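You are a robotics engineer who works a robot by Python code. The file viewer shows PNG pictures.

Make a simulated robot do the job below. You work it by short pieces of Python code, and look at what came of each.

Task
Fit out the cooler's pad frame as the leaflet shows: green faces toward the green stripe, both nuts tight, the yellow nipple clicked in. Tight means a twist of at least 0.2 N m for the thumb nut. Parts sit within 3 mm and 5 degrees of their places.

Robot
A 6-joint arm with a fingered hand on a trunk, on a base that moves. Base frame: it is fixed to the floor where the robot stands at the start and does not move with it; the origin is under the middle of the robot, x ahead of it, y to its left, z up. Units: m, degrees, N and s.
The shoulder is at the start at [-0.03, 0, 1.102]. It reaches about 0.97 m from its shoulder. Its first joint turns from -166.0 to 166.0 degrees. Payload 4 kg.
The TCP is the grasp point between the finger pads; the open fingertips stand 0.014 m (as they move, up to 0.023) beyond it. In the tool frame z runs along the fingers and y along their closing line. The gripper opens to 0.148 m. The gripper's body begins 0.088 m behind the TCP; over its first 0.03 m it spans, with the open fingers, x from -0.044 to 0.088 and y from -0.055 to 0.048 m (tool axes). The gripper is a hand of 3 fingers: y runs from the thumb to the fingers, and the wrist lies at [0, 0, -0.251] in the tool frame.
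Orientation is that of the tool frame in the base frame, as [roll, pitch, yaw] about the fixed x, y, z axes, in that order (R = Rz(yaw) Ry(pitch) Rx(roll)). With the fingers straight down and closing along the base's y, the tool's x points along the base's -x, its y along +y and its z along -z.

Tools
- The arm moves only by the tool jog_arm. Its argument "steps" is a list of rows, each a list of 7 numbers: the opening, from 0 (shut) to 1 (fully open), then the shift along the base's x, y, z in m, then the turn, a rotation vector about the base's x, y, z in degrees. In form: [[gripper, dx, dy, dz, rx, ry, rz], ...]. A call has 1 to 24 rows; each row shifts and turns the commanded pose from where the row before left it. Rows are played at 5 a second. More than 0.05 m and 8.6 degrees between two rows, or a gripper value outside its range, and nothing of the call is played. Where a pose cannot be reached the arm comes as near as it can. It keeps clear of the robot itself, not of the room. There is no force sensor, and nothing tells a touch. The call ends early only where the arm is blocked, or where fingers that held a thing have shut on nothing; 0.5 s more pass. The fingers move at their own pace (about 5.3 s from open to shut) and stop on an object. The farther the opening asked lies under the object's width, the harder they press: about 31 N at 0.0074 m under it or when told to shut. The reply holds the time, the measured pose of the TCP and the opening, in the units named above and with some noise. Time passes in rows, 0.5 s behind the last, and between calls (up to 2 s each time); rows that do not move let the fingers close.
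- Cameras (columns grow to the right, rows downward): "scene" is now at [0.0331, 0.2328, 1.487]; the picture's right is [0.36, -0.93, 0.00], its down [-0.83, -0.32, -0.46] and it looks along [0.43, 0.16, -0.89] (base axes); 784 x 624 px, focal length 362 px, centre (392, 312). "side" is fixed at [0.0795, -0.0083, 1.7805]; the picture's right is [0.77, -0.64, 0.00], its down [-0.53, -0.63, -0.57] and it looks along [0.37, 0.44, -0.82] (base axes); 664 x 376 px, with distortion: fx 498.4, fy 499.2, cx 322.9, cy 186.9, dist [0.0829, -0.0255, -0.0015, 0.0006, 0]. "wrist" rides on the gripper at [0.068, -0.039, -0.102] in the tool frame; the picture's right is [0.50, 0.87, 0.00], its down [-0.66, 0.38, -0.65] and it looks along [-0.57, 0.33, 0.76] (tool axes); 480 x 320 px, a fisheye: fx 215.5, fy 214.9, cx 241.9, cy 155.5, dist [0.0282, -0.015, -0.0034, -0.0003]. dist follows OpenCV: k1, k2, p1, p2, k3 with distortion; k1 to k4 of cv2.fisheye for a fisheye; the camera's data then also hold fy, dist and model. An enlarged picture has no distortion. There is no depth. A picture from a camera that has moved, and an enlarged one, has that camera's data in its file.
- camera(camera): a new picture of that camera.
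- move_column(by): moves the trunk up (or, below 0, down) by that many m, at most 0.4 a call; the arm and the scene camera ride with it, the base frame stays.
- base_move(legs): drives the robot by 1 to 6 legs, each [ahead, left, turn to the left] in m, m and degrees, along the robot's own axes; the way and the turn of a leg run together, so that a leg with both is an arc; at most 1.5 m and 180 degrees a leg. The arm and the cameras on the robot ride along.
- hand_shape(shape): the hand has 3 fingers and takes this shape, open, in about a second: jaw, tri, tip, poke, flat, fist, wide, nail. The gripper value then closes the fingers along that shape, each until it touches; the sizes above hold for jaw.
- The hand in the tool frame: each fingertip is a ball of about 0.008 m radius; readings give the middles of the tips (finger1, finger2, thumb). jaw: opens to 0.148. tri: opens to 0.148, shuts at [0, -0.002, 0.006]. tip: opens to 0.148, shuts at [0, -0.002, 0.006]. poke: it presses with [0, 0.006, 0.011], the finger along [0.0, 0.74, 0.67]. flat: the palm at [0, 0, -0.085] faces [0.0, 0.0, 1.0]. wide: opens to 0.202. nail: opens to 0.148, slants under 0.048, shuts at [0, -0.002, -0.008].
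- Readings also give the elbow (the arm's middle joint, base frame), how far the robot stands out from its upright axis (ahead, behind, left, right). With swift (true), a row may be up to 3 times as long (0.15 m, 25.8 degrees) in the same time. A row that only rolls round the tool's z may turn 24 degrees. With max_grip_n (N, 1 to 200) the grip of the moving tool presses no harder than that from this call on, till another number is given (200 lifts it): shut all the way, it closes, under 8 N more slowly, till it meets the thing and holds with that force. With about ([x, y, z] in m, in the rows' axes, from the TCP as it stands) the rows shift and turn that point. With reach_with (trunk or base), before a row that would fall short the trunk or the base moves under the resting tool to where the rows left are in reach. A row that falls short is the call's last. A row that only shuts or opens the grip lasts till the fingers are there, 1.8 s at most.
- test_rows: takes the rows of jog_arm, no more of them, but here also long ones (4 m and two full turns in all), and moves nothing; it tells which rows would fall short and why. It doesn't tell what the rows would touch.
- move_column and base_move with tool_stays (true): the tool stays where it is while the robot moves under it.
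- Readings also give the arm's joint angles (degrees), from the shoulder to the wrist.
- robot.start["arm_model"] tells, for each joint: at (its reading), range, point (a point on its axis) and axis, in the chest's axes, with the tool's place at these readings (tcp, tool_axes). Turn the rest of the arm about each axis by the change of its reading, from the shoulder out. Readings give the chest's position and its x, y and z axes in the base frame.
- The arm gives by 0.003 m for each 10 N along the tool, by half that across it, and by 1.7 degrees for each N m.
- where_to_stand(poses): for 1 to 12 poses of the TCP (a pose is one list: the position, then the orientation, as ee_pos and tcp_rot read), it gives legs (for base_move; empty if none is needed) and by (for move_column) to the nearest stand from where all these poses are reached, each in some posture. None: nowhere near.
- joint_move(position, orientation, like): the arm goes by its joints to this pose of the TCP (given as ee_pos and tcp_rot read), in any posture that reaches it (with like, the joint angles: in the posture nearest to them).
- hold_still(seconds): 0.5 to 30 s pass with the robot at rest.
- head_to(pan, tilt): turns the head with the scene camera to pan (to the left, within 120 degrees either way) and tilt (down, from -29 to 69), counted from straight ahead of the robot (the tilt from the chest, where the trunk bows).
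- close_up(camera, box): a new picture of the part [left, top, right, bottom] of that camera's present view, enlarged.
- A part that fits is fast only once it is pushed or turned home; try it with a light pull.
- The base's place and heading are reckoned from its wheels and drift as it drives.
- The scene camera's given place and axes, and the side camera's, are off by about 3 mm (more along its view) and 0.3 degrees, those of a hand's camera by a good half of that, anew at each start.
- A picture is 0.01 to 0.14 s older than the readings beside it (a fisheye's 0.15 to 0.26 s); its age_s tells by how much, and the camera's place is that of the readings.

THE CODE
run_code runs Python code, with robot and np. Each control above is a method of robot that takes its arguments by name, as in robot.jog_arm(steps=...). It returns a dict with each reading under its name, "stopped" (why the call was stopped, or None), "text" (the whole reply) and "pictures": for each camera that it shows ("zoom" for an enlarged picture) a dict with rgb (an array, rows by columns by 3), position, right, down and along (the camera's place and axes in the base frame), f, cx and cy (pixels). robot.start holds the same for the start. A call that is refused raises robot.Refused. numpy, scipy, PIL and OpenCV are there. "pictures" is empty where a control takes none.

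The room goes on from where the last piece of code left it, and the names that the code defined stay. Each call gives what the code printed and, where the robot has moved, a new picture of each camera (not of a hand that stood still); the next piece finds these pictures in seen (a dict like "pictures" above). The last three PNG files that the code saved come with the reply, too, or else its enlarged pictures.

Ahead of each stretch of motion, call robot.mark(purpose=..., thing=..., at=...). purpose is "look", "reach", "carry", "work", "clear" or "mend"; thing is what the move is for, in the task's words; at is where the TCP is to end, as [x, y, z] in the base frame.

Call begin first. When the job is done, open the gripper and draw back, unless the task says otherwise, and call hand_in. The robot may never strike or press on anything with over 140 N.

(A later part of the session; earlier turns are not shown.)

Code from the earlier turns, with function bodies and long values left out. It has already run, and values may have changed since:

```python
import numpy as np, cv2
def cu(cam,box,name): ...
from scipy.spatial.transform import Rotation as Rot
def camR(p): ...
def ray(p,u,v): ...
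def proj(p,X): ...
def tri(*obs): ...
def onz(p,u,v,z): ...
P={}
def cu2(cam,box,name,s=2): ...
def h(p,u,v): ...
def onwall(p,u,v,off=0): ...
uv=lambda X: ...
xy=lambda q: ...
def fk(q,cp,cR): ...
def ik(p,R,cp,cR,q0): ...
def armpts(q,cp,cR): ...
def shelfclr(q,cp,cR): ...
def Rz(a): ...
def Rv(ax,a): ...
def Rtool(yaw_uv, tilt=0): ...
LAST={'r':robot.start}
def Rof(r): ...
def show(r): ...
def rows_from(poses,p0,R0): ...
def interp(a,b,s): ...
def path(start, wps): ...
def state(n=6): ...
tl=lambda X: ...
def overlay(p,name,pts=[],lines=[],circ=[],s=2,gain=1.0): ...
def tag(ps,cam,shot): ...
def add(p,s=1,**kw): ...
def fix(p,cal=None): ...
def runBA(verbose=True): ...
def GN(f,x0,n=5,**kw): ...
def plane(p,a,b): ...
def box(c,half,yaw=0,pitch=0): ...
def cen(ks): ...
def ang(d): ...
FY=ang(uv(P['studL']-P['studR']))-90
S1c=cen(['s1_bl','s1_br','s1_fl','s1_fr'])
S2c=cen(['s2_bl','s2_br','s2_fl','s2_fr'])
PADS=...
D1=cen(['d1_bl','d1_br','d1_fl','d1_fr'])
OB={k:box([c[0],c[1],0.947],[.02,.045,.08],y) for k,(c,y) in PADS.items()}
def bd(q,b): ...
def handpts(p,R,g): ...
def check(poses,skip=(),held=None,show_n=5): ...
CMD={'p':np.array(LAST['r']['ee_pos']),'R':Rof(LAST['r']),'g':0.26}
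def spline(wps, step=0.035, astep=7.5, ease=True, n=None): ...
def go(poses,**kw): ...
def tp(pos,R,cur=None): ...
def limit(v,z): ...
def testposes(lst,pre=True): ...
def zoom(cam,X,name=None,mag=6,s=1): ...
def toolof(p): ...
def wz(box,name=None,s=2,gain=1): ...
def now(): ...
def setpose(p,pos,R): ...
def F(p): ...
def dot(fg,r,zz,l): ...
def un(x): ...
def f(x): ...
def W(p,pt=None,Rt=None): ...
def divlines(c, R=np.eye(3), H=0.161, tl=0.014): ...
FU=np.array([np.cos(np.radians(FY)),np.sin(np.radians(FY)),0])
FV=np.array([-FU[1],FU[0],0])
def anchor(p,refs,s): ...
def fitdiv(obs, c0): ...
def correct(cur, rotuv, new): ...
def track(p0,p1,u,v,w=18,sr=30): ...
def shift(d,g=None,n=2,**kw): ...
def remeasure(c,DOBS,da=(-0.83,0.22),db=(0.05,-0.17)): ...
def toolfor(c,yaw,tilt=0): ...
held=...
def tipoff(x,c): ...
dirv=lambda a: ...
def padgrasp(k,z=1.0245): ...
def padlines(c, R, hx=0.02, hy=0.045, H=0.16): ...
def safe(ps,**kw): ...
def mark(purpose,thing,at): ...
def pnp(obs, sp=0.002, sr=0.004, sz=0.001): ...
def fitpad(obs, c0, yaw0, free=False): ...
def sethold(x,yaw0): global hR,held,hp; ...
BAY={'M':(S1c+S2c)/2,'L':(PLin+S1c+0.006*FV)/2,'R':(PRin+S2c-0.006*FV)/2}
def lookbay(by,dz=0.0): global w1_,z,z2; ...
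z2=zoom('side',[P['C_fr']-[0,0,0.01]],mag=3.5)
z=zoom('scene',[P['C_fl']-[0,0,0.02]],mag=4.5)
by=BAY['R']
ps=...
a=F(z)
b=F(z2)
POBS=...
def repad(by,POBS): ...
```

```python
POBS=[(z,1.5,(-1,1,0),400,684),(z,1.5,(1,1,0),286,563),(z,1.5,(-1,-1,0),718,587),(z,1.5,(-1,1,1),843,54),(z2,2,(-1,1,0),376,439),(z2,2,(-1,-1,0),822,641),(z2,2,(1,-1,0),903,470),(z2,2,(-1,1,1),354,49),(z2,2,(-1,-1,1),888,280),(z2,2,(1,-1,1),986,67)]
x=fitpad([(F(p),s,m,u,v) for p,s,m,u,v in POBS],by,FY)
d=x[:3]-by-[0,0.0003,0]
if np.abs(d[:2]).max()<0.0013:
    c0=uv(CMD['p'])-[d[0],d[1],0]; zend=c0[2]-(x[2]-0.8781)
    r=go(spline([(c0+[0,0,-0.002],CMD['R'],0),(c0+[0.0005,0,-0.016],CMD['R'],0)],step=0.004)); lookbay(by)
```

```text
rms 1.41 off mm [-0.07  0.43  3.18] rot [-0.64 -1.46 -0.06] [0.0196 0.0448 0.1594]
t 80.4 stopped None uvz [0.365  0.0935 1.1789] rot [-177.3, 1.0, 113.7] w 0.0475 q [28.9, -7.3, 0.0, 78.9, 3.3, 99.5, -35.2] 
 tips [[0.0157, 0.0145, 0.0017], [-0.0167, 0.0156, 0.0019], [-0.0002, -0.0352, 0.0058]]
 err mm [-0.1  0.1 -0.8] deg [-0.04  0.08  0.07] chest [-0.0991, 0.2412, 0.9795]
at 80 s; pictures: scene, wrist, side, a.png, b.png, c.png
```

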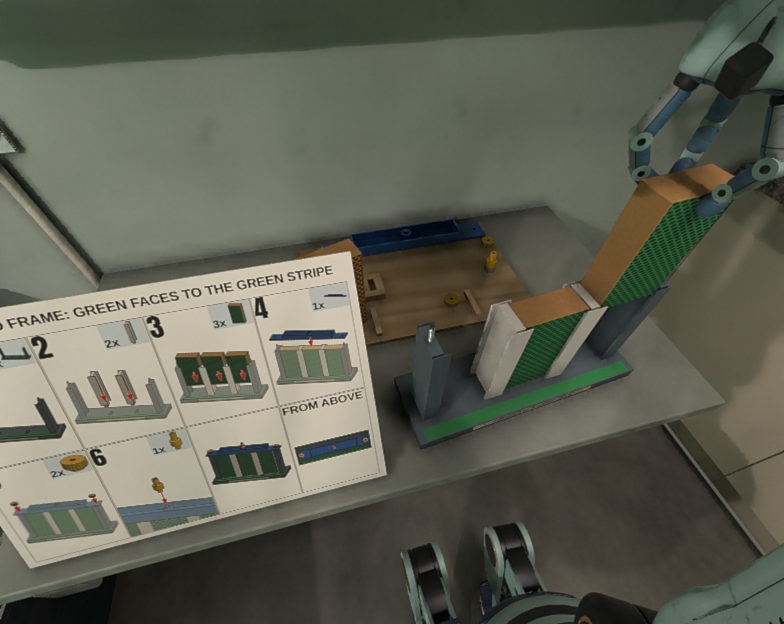

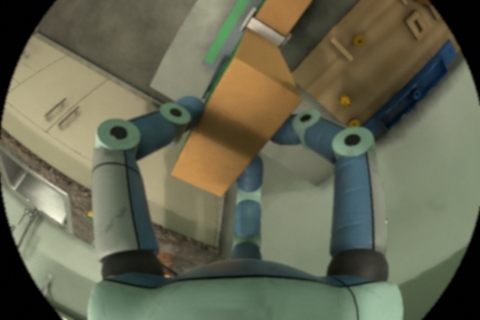

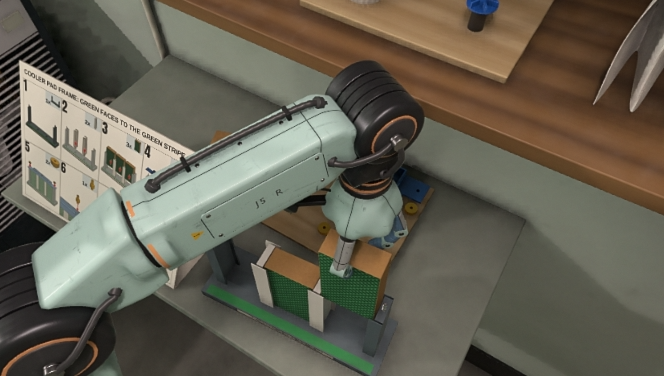

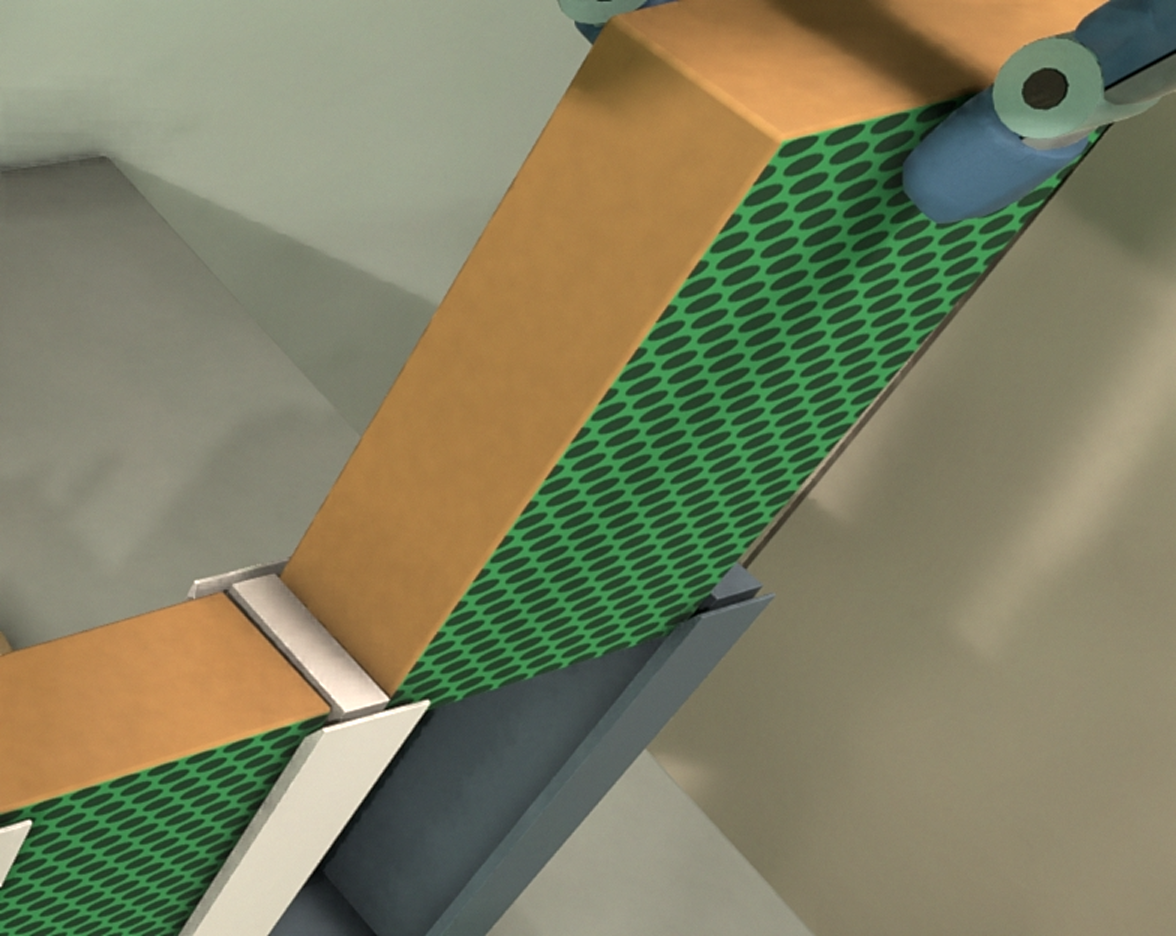

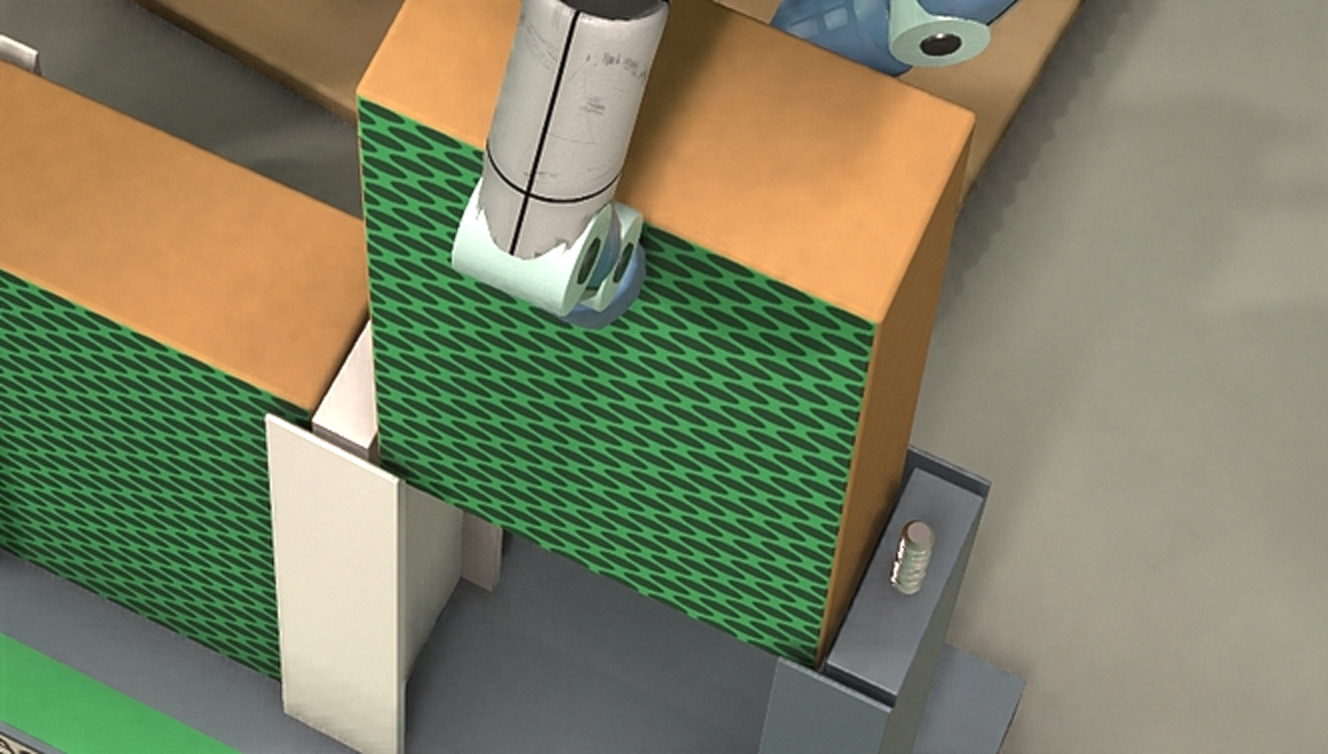

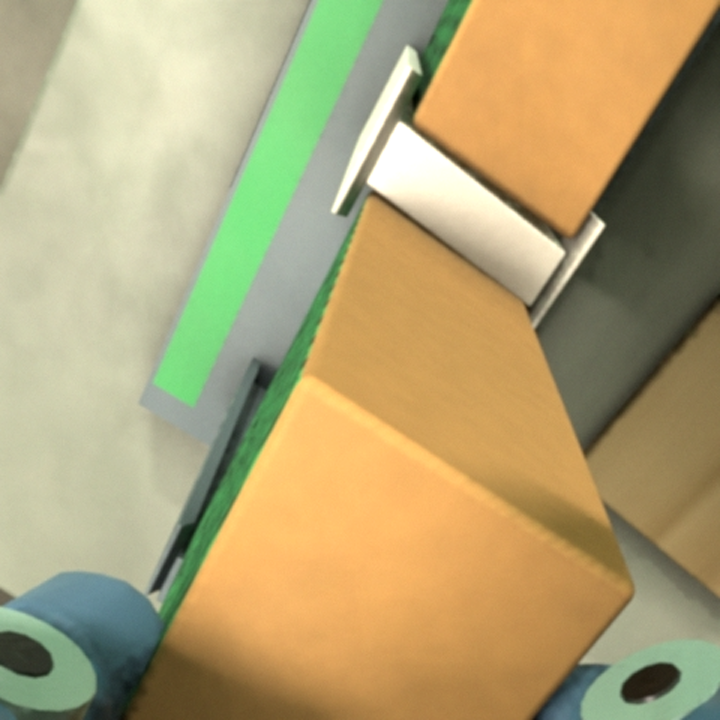

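```python
c0=uv(CMD['p']); R_=Rot.from_rotvec(xy(np.radians([0.45,1.3,0]))).as_matrix()@CMD['R']; c1=c0+[0.003,-0.0013,0]
ps=spline([(c1+[0,0,-0.04],R_,0,0.013),((c1[0],c1[1],zend+0.011),R_,0,0.016),((c1[0],c1[1],zend-0.0003),R_,0,0.006)])
if safe(ps): r=go(ps)
z=zoom('scene',[xy(by+[0,0,-0.05])],mag=4.5); z2=zoom('side',[xy(by+[0,0,-0.06])],mag=4.2)
L=padlines([by[0],by[1],0.8781],Rz(FY))
overlay(F(z),'a.png',s=1.5,gain=1.5,lines=L[:2]); overlay(F(z2),'b.png',gain=1.5,lines=L[:2]); w1_=wz([140,20,340,220],'c.png',gain=1.4,s=1.5)
```

```text
clear [('e2', (-0.0023, 12)), ('postR', (0.0056, 12)), ('pM', (0.0166, 12)), ('shelf', (0.018, 2)), ('studR', (0.0241, 11))]
q [ 26.  -7.  79.   3.  77. -35.] [ 29.  -7. 102.   3.  99. -34.] end [ 26.  -7. 102.   3.  77. -34.]
13 every row is in reach
max step 0.0172 0.41
t 83.5 stopped None uvz [0.3664 0.0928 1.0316] rot [-175.8, 0.5, 113.7] w 0.0475 q [26.0, -6.6, 0.0, 102.5, 2.6, 76.5, -33.6] 
 tips [[0.0157, 0.0145, 0.0017], [-0.0161, 0.0156, 0.0022], [-0.0002, -0.0352, 0.0058]]
 err mm [-1.7  0.6  0.6] deg [-0.13  0.32  0.06] chest [-0.099, 0.2412, 0.9795]
at 83 s; pictures: scene, wrist, side, a.png, b.png, c.png
```

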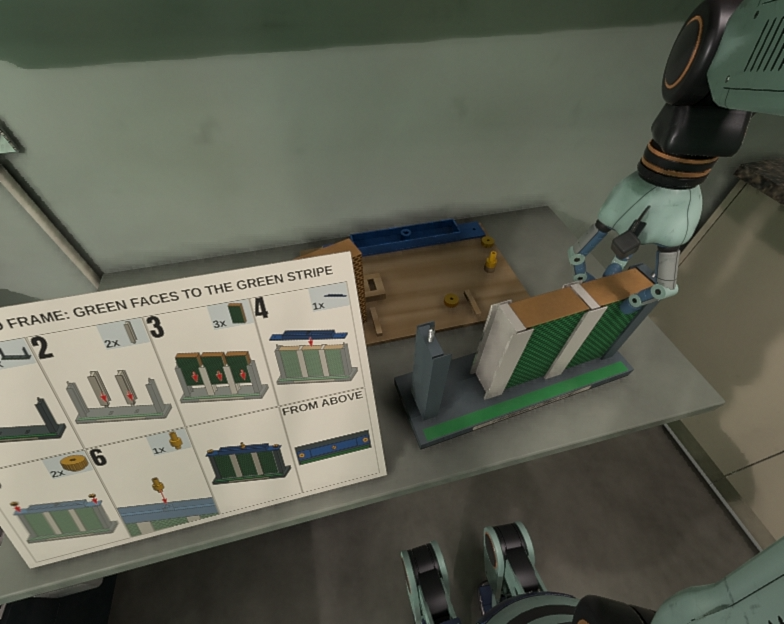

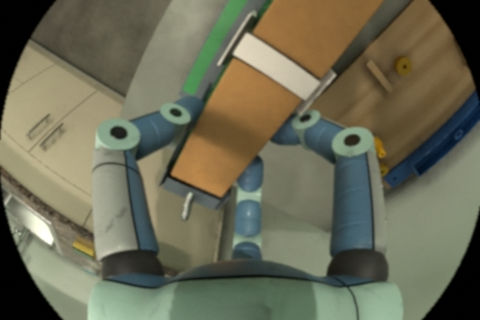

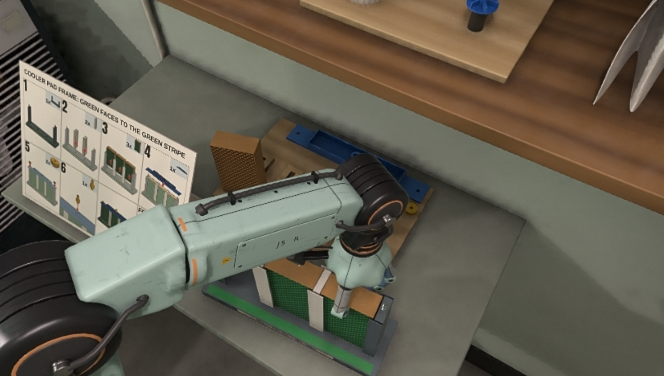

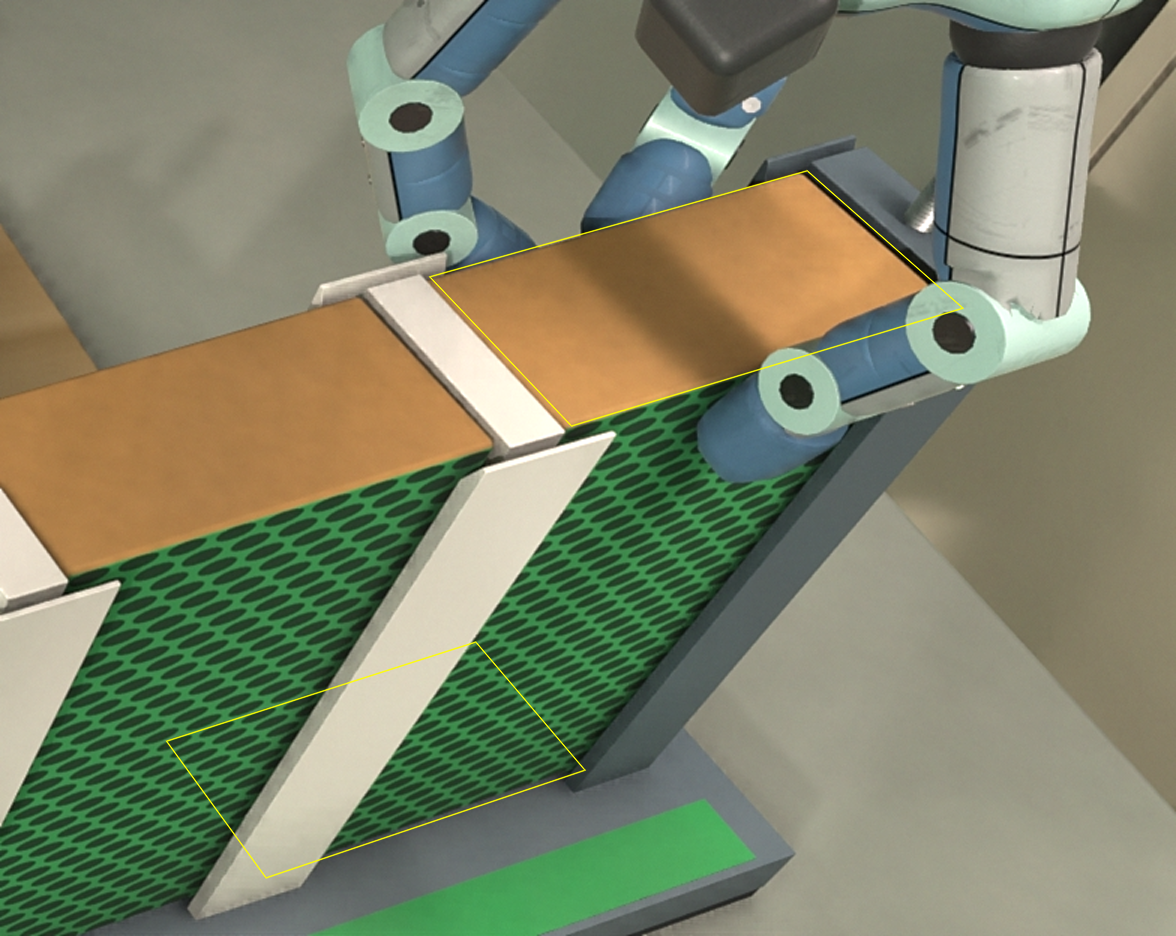

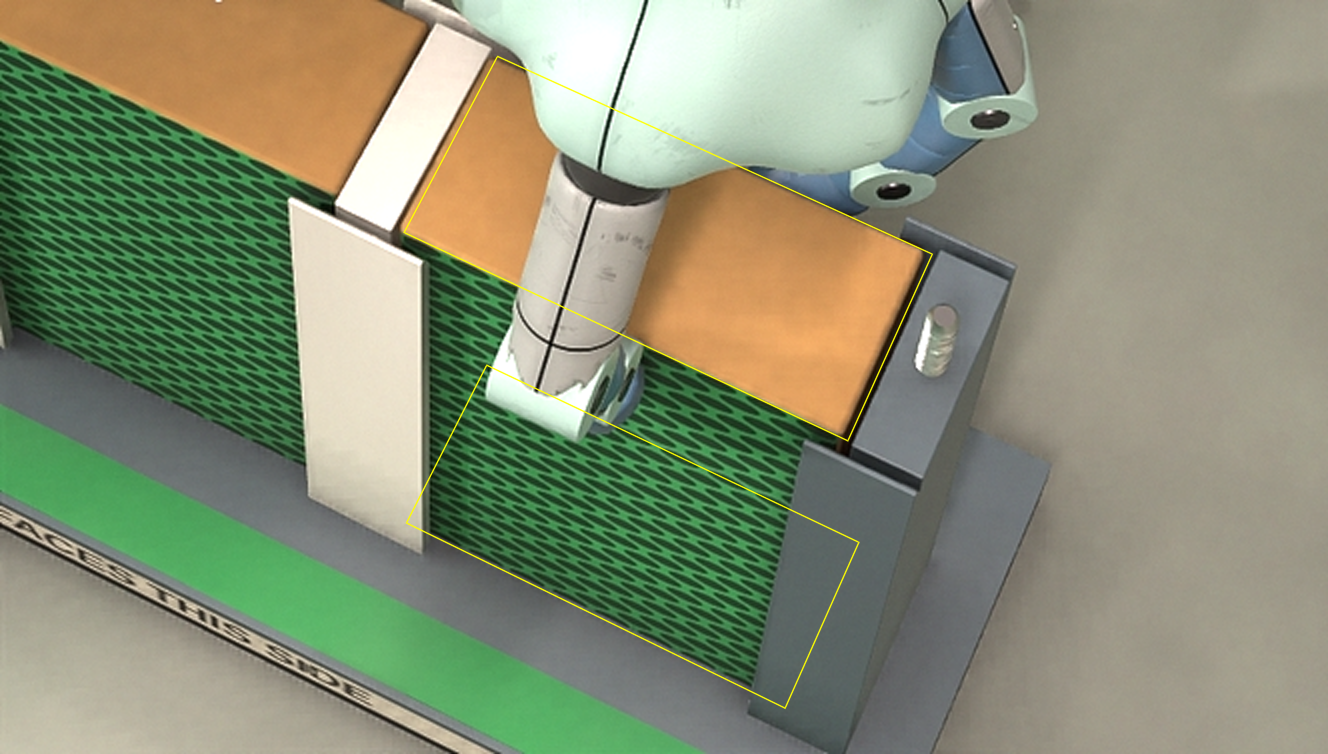

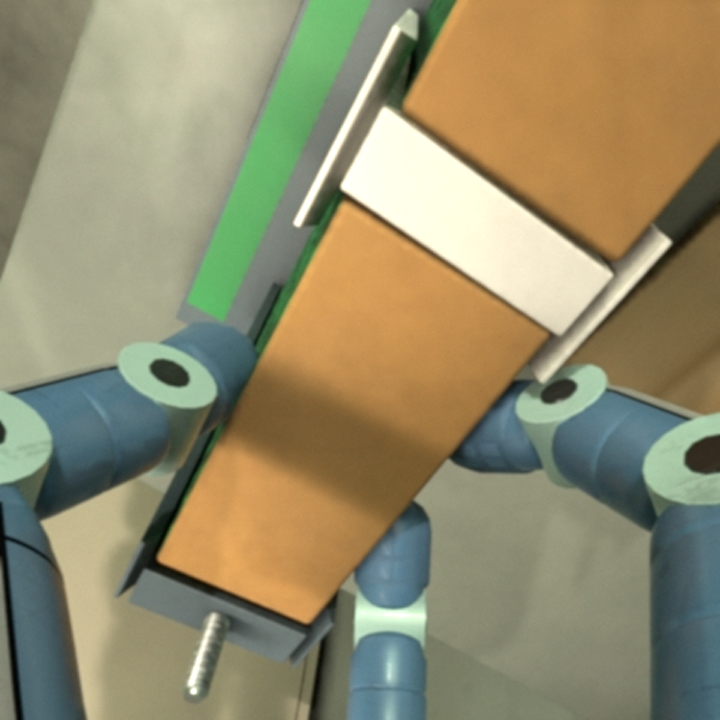

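```python
OB['pR']=box([by[0],by[1],0.958],[.02,.045,.08],FY)
c0=uv(CMD['p']); g=padgrasp('A'); yw=193.0
mark('clear','second pad',[c0[0],c0[1],1.06])
qs=[CMD['p']+xy(np.array(d)*0.001) for d in ([0,-1,0],[0.4,-2.4,0],[0.8,-3.8,0],[0.8,-3.8,0])]
r=go([(q_,CMD['R'],0.41) for q_ in qs]); c0=uv(CMD['p'])
def mk(astep): return spline([((c0[0],c0[1],1.057),Rtool(FY),0.43,0.012),((0.385,0.13,1.067),Rtool(30),0.49,0.03),((0.46,0.29,1.062),Rtool(115),0.49),((0.505,0.42,1.056),Rtool(yw-10),0.49),((g[0],g[1],1.046),Rtool(yw),0.49,0.02)],step=0.04,astep=astep)
ps=mk(15)
if safe(ps):
    mark('reach','third pad',g)
    try: r=go(ps)
    except robot.Refused as ex:
        print('refused',ex); ps=mk(8.5)
        if safe(ps): r=go(ps)
    w1_=wz([140,25,340,225]); L=padlines([*PADS['A'][0][:2],0.867],Rz(PADS['A'][1])); overlay(W(w1_),'a.png',lines=L)
    z2=zoom('side',[xy(S2c+[0,0,0.1])],mag=3.5); overlay(F(z2),'c.png',lines=divlines(S2c+[0,0,0.161],Rz(FY))[:5]+divlines(S1c+[0,0,0.161],Rz(FY))[:5]+padlines([by[0],by[1],0.8781],Rz(FY))[:2])
```

```text
t 85.1 stopped None uvz [0.3682 0.089  1.03  ] rot [-175.8, 0.5, 113.8] w 0.0602 q [26.5, -6.3, 0.0, 102.2, 2.7, 76.5, -34.2] 
 tips [[0.0333, 0.0198, 0.0065], [-0.0327, 0.0199, 0.0058], [-0.0003, -0.0381, 0.0059]]
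 err mm [-0.7  0.6 -1. ] deg [-0.13  0.32  0.16] chest [-0.099, 0.2413, 0.9795]
clear [('e2', (-0.0019, 0)), ('postR', (-0.0012, 0)), ('pR', (0.0008, 0)), ('A', (0.0066, 16)), ('pM', (0.0133, 0))]
q [ -25.   -9.   74.   -5.   77. -170.] [ 29.  12. 101.   6.  83. -35.] end [ -25.   12.   74.   -5.   83. -170.]
17 every row is in reach
max step 0.0313 14.16
refused row 4 steps farther than a row can; nothing moved
clear [('e2', (-0.0019, 0)), ('postR', (-0.0012, 0)), ('pR', (0.0008, 0)), ('A', (0.0066, 25)), ('pM', (0.0133, 0))]
q [ -25.   -9.   74.   -5.   77. -170.] [ 29.  12. 101.   6.  84. -35.] end [ -25.   12.   74.   -5.   83. -170.]
26 every row is in reach
max step 0.0192 8.25
t 91.2 stopped None uvz [0.5083 0.439  1.0465] rot [179.9, -0.1, -58.5] w 0.0724 q [-25.4, 12.1, 0.0, 74.4, -5.2, 82.8, -169.4] 
 tips [[0.0384, 0.022, 0.0058], [-0.0393, 0.0217, 0.0064], [-0.0006, -0.0444, 0.0061]]
 err mm [-1.3  0.4  0.5] deg [-0.12  0.07  0.27] chest [-0.099, 0.2413, 0.9795]
at 91 s; pictures: scene, wrist, side, a.png, c.png
```

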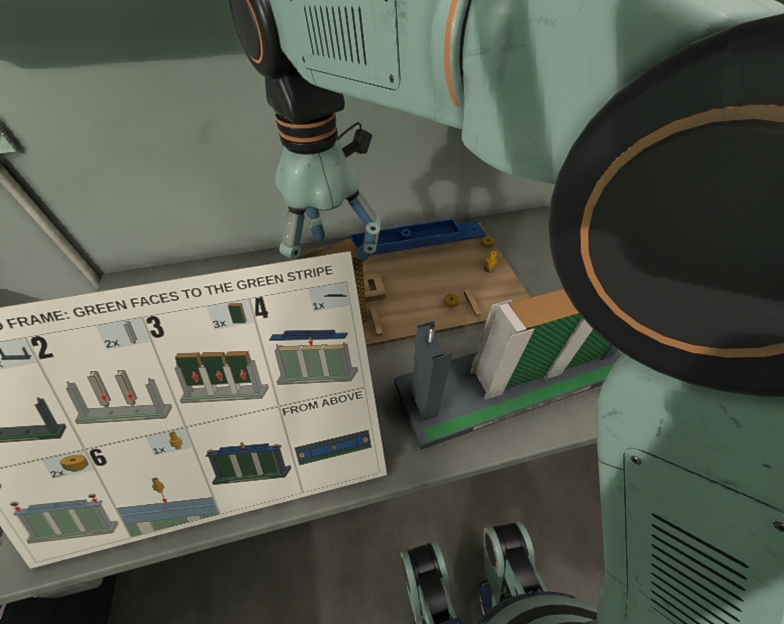

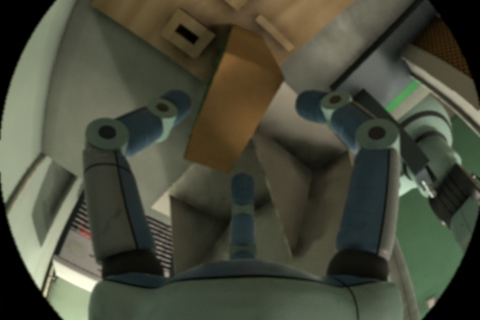

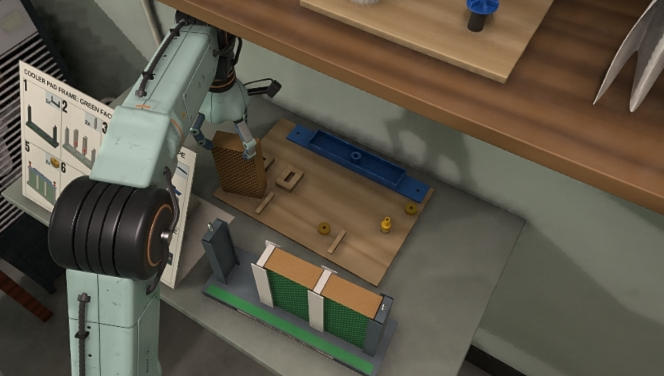

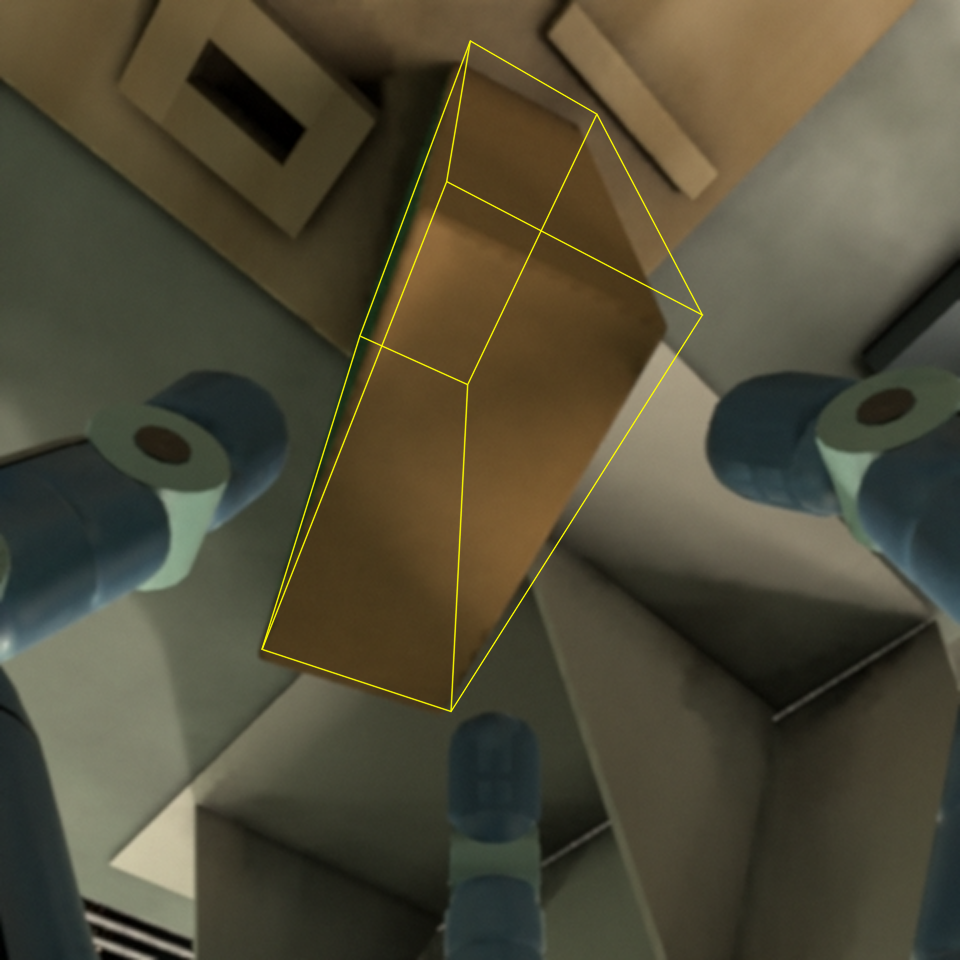

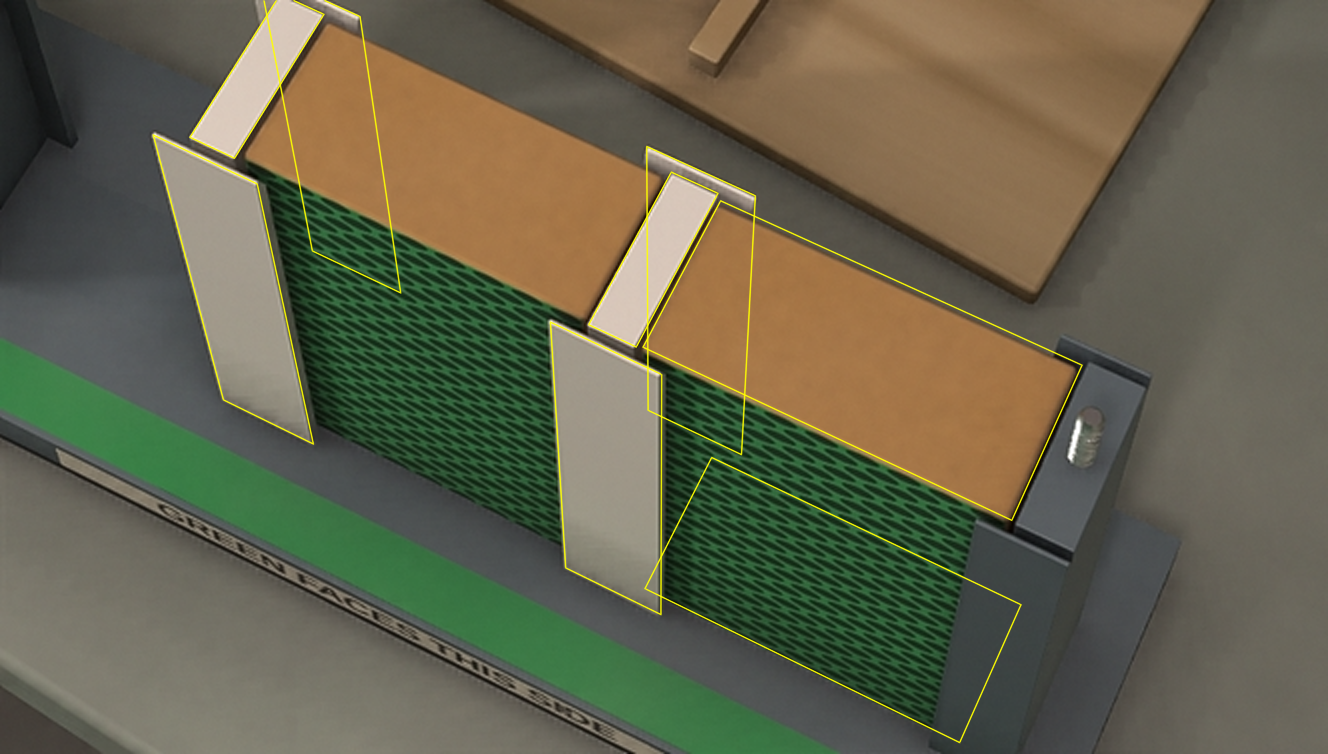

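```python
e=pnp([(w1_,2,P['A_br'],420,204),(w1_,2,P['A_fr'],668,331),(w1_,2,P['A_bl'],256,657),(w1_,2,P['A_br']-[0,0,.16],452,61),(w1_,2,P['A_fr']-[0,0,.16],578,130),(w1_,2,xy([D1[0]+.0153,D1[1]-.0063,.8825]),211,39),(w1_,2,xy([D1[0]-.0153,D1[1]+.0063,.8825]),285,165)],sp=0.003)
z=zoom('scene',[CMD['p']+[0,0,0.03]]); z2=zoom('side',[CMD['p']+[0,0,0.0]],mag=5)
pt=CMD['p']+xy(e[:3]); Rt=Rot.from_rotvec(xy(e[3:])).as_matrix()@CMD['R']; tips=pt+np.array(LAST['r']['fingertips'])@Rt.T
overlay(F(z),'a.png',circ=[(t,.0085) for t in tips],lines=L[1:2],s=1,gain=1.4); overlay(F(z2),'b.png',circ=[(t,.0085) for t in tips],lines=L[1:2],gain=1.4)
tB=zoom('side',[xy([0.71,0.268,0.88])],mag=4.2); overlay(tB,'c.png',gain=1.6)
```

```text
pnp rms 1.3 off mm [-0.61 -4.43  1.77] deg [-0.44 -0.25 -0.44]
at 91 s; pictures: a.png, b.png, c.png
```

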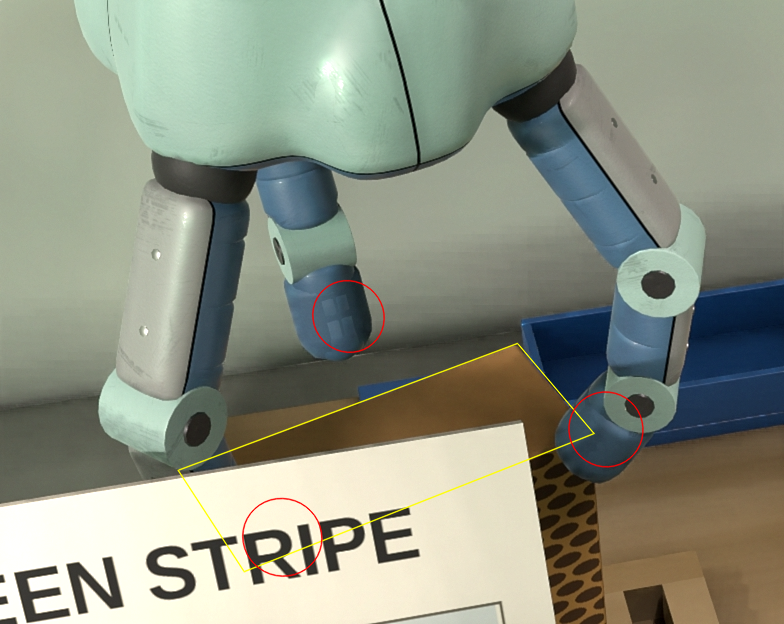

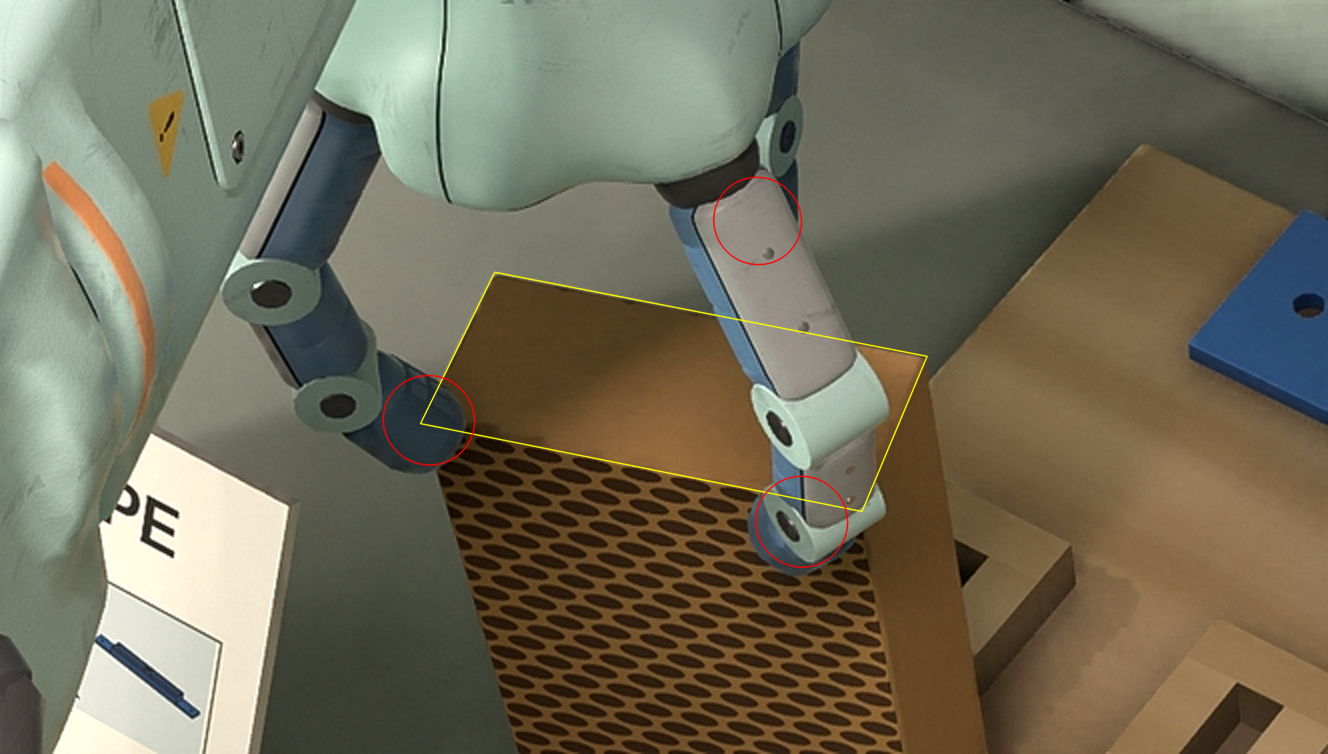

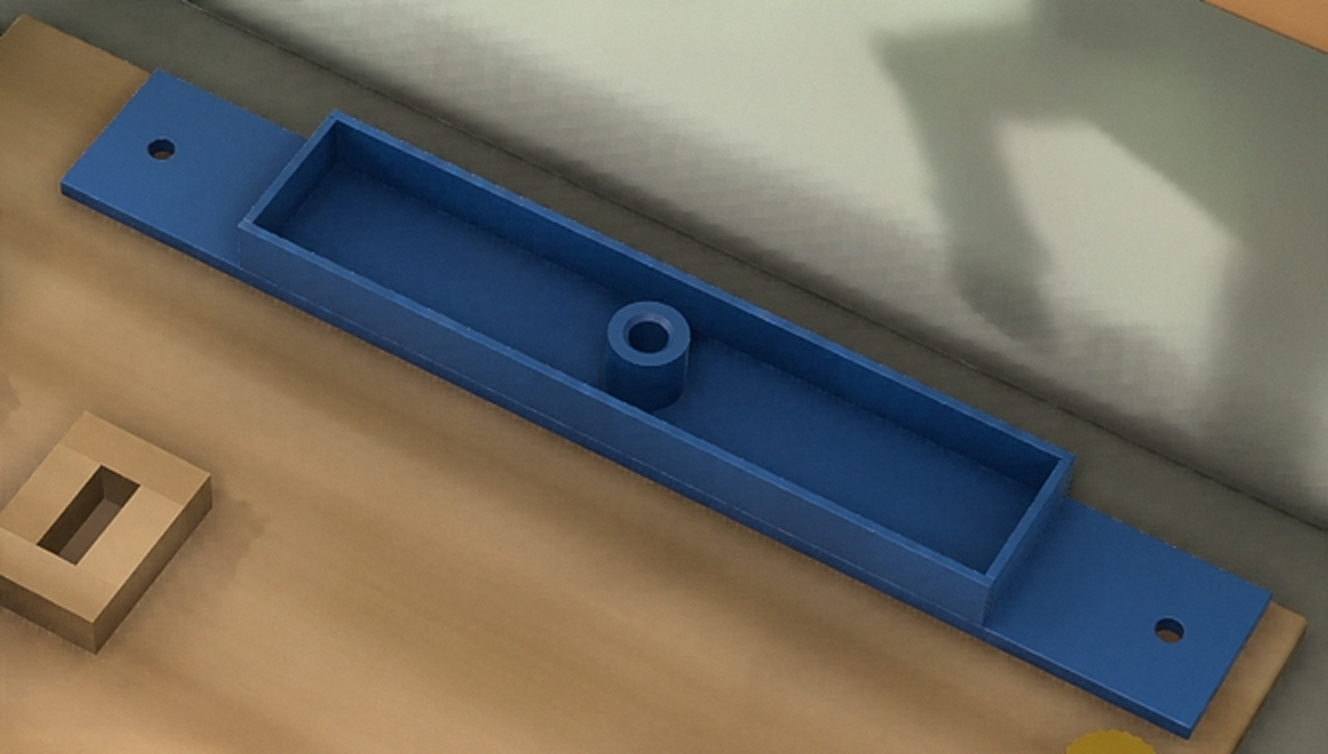

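```python
w2_=wz([140,25,340,225]); ob=[(P['A_br'],420,204),(P['A_fr'],668,331),(P['A_bl'],256,657),(P['A_fr']-[0,0,.16],578,130),(xy([D1[0]+.0153,D1[1]-.0063,.8825]),211,39),(xy([D1[0]-.0153,D1[1]+.0063,.8825]),285,165)]
e2=pnp([(w2_,1,X,*track(w1_,w2_,u/2,v/2,w=12,sr=15)[:2]) for X,u,v in ob],sp=0.003)
e_=np.array([-0.001,-0.0027,0.0005])
g=padgrasp('A',1.0235)-e_-0.0005*dirv(PADS['A'][1]); R_=Rtool(194)
ps=spline([(g+[0,0,0.012],R_,0.49),(g,R_,0.48)],step=0.009)+[(xy(g),R_,0.0)]*2
r=go(ps,max_grip_n=12)
if r['grip_width']>0.035 and not r['stopped']:
    mark('carry','third pad',(0.352,0.296,1.034))
    r=go(spline([(g+[0,0,0.028],R_,0)],step=0.009))
w1_=wz([140,25,340,225]); overlay(w1_,'a.png',s=2,gain=1.5)
z2=zoom('side',[P['A_fr']+[0,0.04,-0.01]],mag=4); overlay(F(z2),'c.png',gain=1.3)
z=zoom('scene',[P['A_br']+[0,0.02,-0.0]],mag=5); overlay(F(z),'b.png',s=1.5,gain=1.3)
```

```text
pnp rms 1.2 off mm [-0.65 -4.44  1.7 ] deg [-0.39 -0.34 -0.42]
t 94.2 stopped None uvz [0.5094 0.4405 1.023 ] rot [179.9, -0.1, -57.7] w 0.0472 q [-25.1, 12.5, 0.0, 77.7, -5.2, 79.1, -170.2] 
 tips [[0.0181, 0.0158, 0.0033], [-0.0184, 0.0155, 0.0041], [0.0009, -0.0357, 0.0059]]
 err mm [-0.6 -0.6 -0. ] deg [-0.12  0.07  0.07] chest [-0.099, 0.2412, 0.9795]
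t 95.5 stopped None uvz [0.5088 0.4415 1.0513] rot [179.9, -0.1, -57.7] w 0.0465 q [-25.6, 12.5, 0.0, 73.1, -5.2, 83.7, -170.2] 
 tips [[0.0176, 0.0155, 0.0025], [-0.0173, 0.0142, 0.0044], [0.0009, -0.0357, 0.0059]]
 err mm [-1.2  0.4  0.3] deg [-0.12  0.07  0.07] chest [-0.099, 0.2412, 0.9795]
at 96 s; pictures: scene, wrist, side, a.png, c.png, b.png
```

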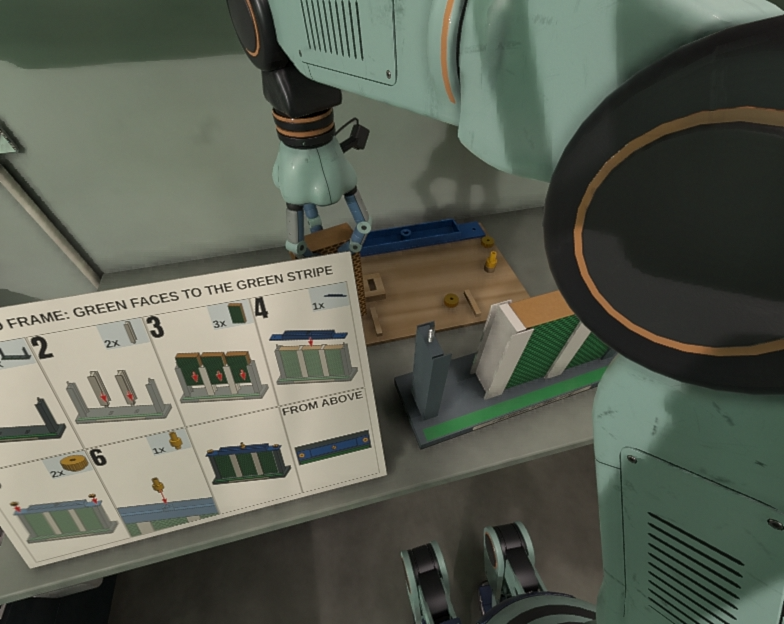

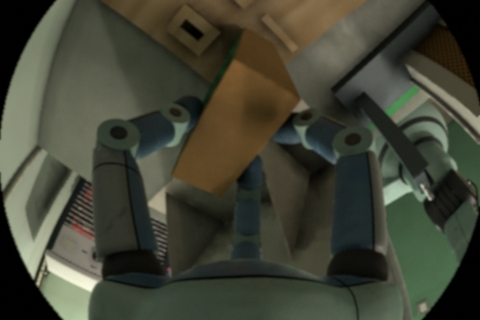

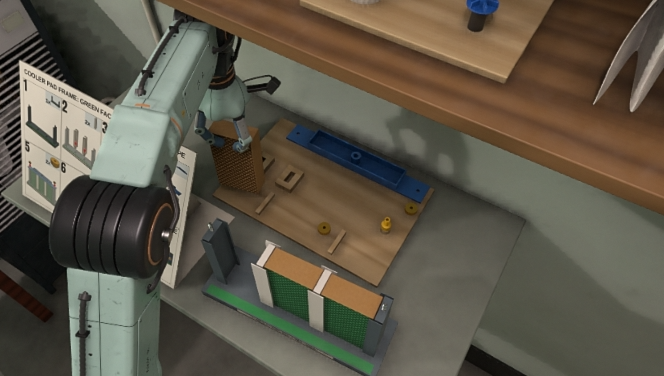

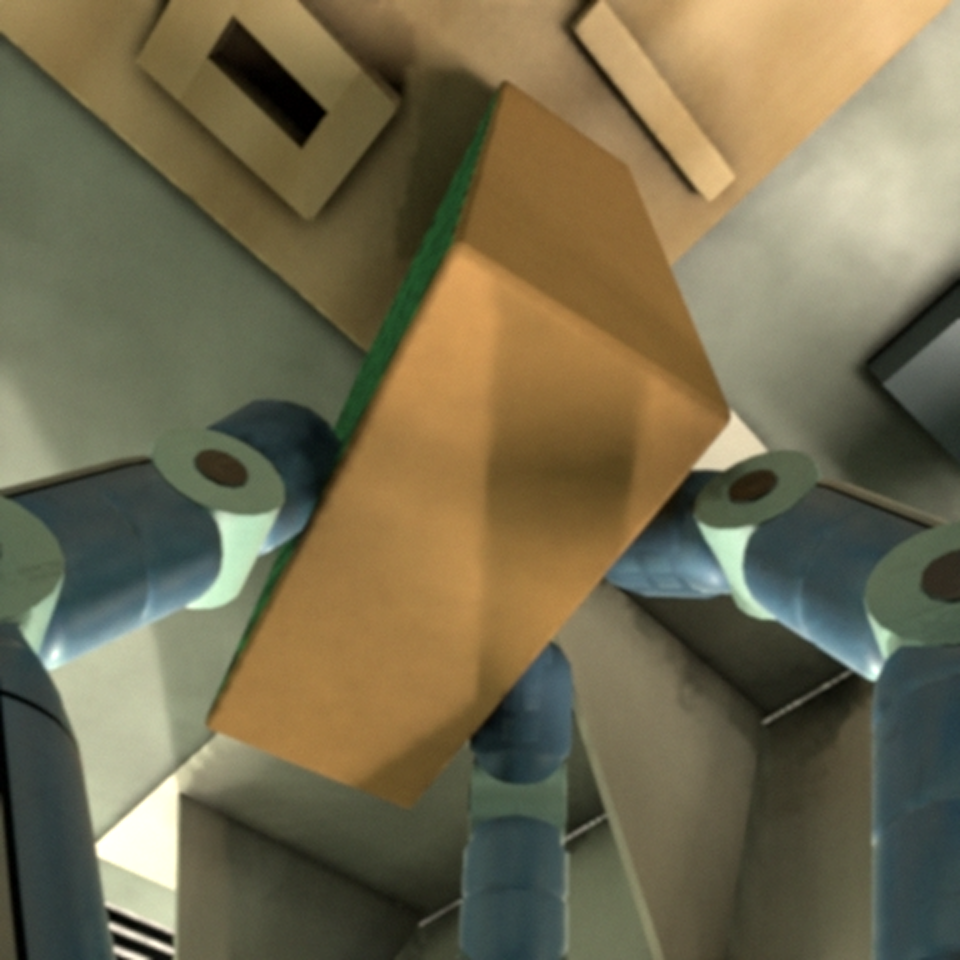

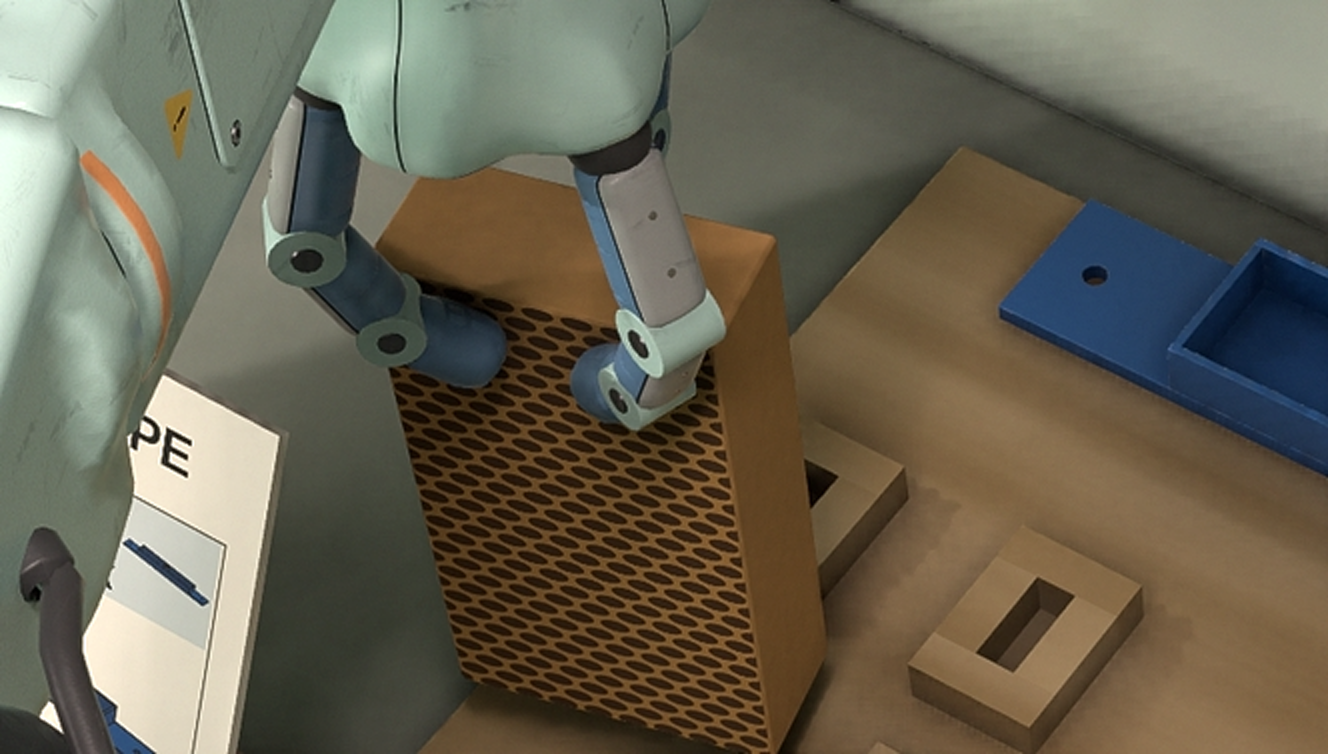

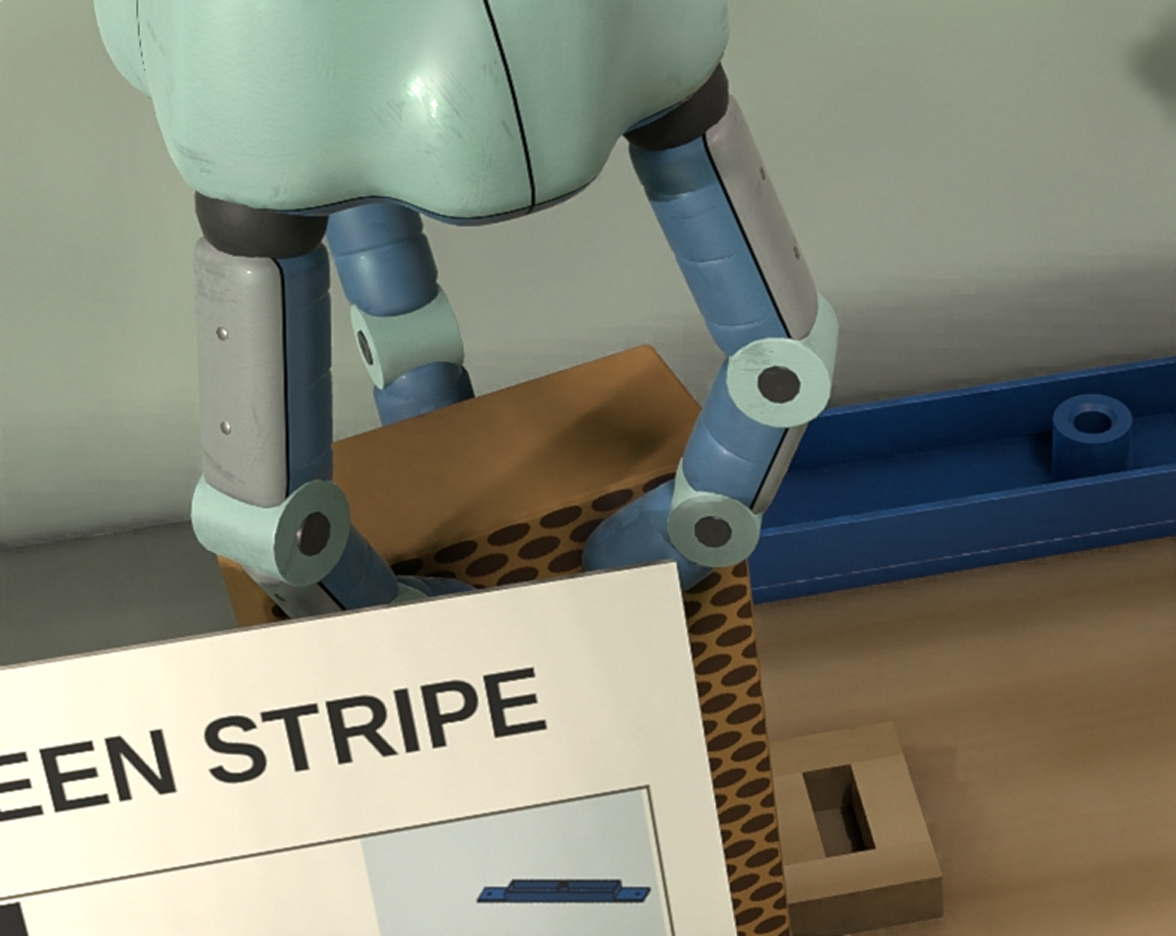

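```python
a=W(w1_)
x=fitpad([(a,2,(-1,1,1),459,238),(a,2,(1,1,1),733,418),(a,2,(-1,-1,1),205,727),(a,2,(1,-1,1),410,808),(a,2,(-1,1,0),503,79),(a,2,(1,1,0),626,162)],np.r_[PADS['A'][0][:2],0.867],194)
sethold(x,194); by=BAY['L']
ps=spline([(*toolfor((0.513,0.405,0.899),180),0,0.025),(*toolfor((0.51,0.33,0.90),110),0),(*toolfor((0.485,0.295,0.903),55,6),0),(*toolfor((0.457,0.283,0.91),18,14),0),(*toolfor((0.437,0.283,0.97),FY,14),0),(*toolfor((0.41,0.286,1.05),FY,12),0),(*toolfor((0.375,0.289,1.062),FY,6.5),0,0.025),(*toolfor(by+[-0.001,-0.001,0.014],FY,0),0,0.025),(*toolfor(by+[-0.003,0.0,0.007],FY,-0.7),0,0.007)],astep=8.5)
ok=safe(ps,skip=['A'],held=held,show_n=10)
```

```text
rms 0.73 off mm [-5.7   3.1  29.94] rot [-0.48  2.77 -0.28] [0.0196 0.0448 0.1594]
clear [('e1*', (0.0065, 28)), ('postL*', (0.0066, 28)), ('studL*', (0.0099, 26)), ('hold2*', (0.0166, 5)), ('pM*', (0.0167, 28)), ('shelf', (0.0178, 10)), ('hold1*', (0.0211, 3)), ('nut1*', (0.0229, 16)), ('tray*', (0.0299, 0)), ('e1', (0.0373, 20))]
q [ -24.  -17.   76.   -6.   66. -167.] [ -8.  11. 104.  -2. 104.   4.] end [-11. -14.  82.  -2. 104.   4.]
29 every row is in reach
max step 0.0421 8.47
at 96 s; pictures: scene, wrist, side
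```

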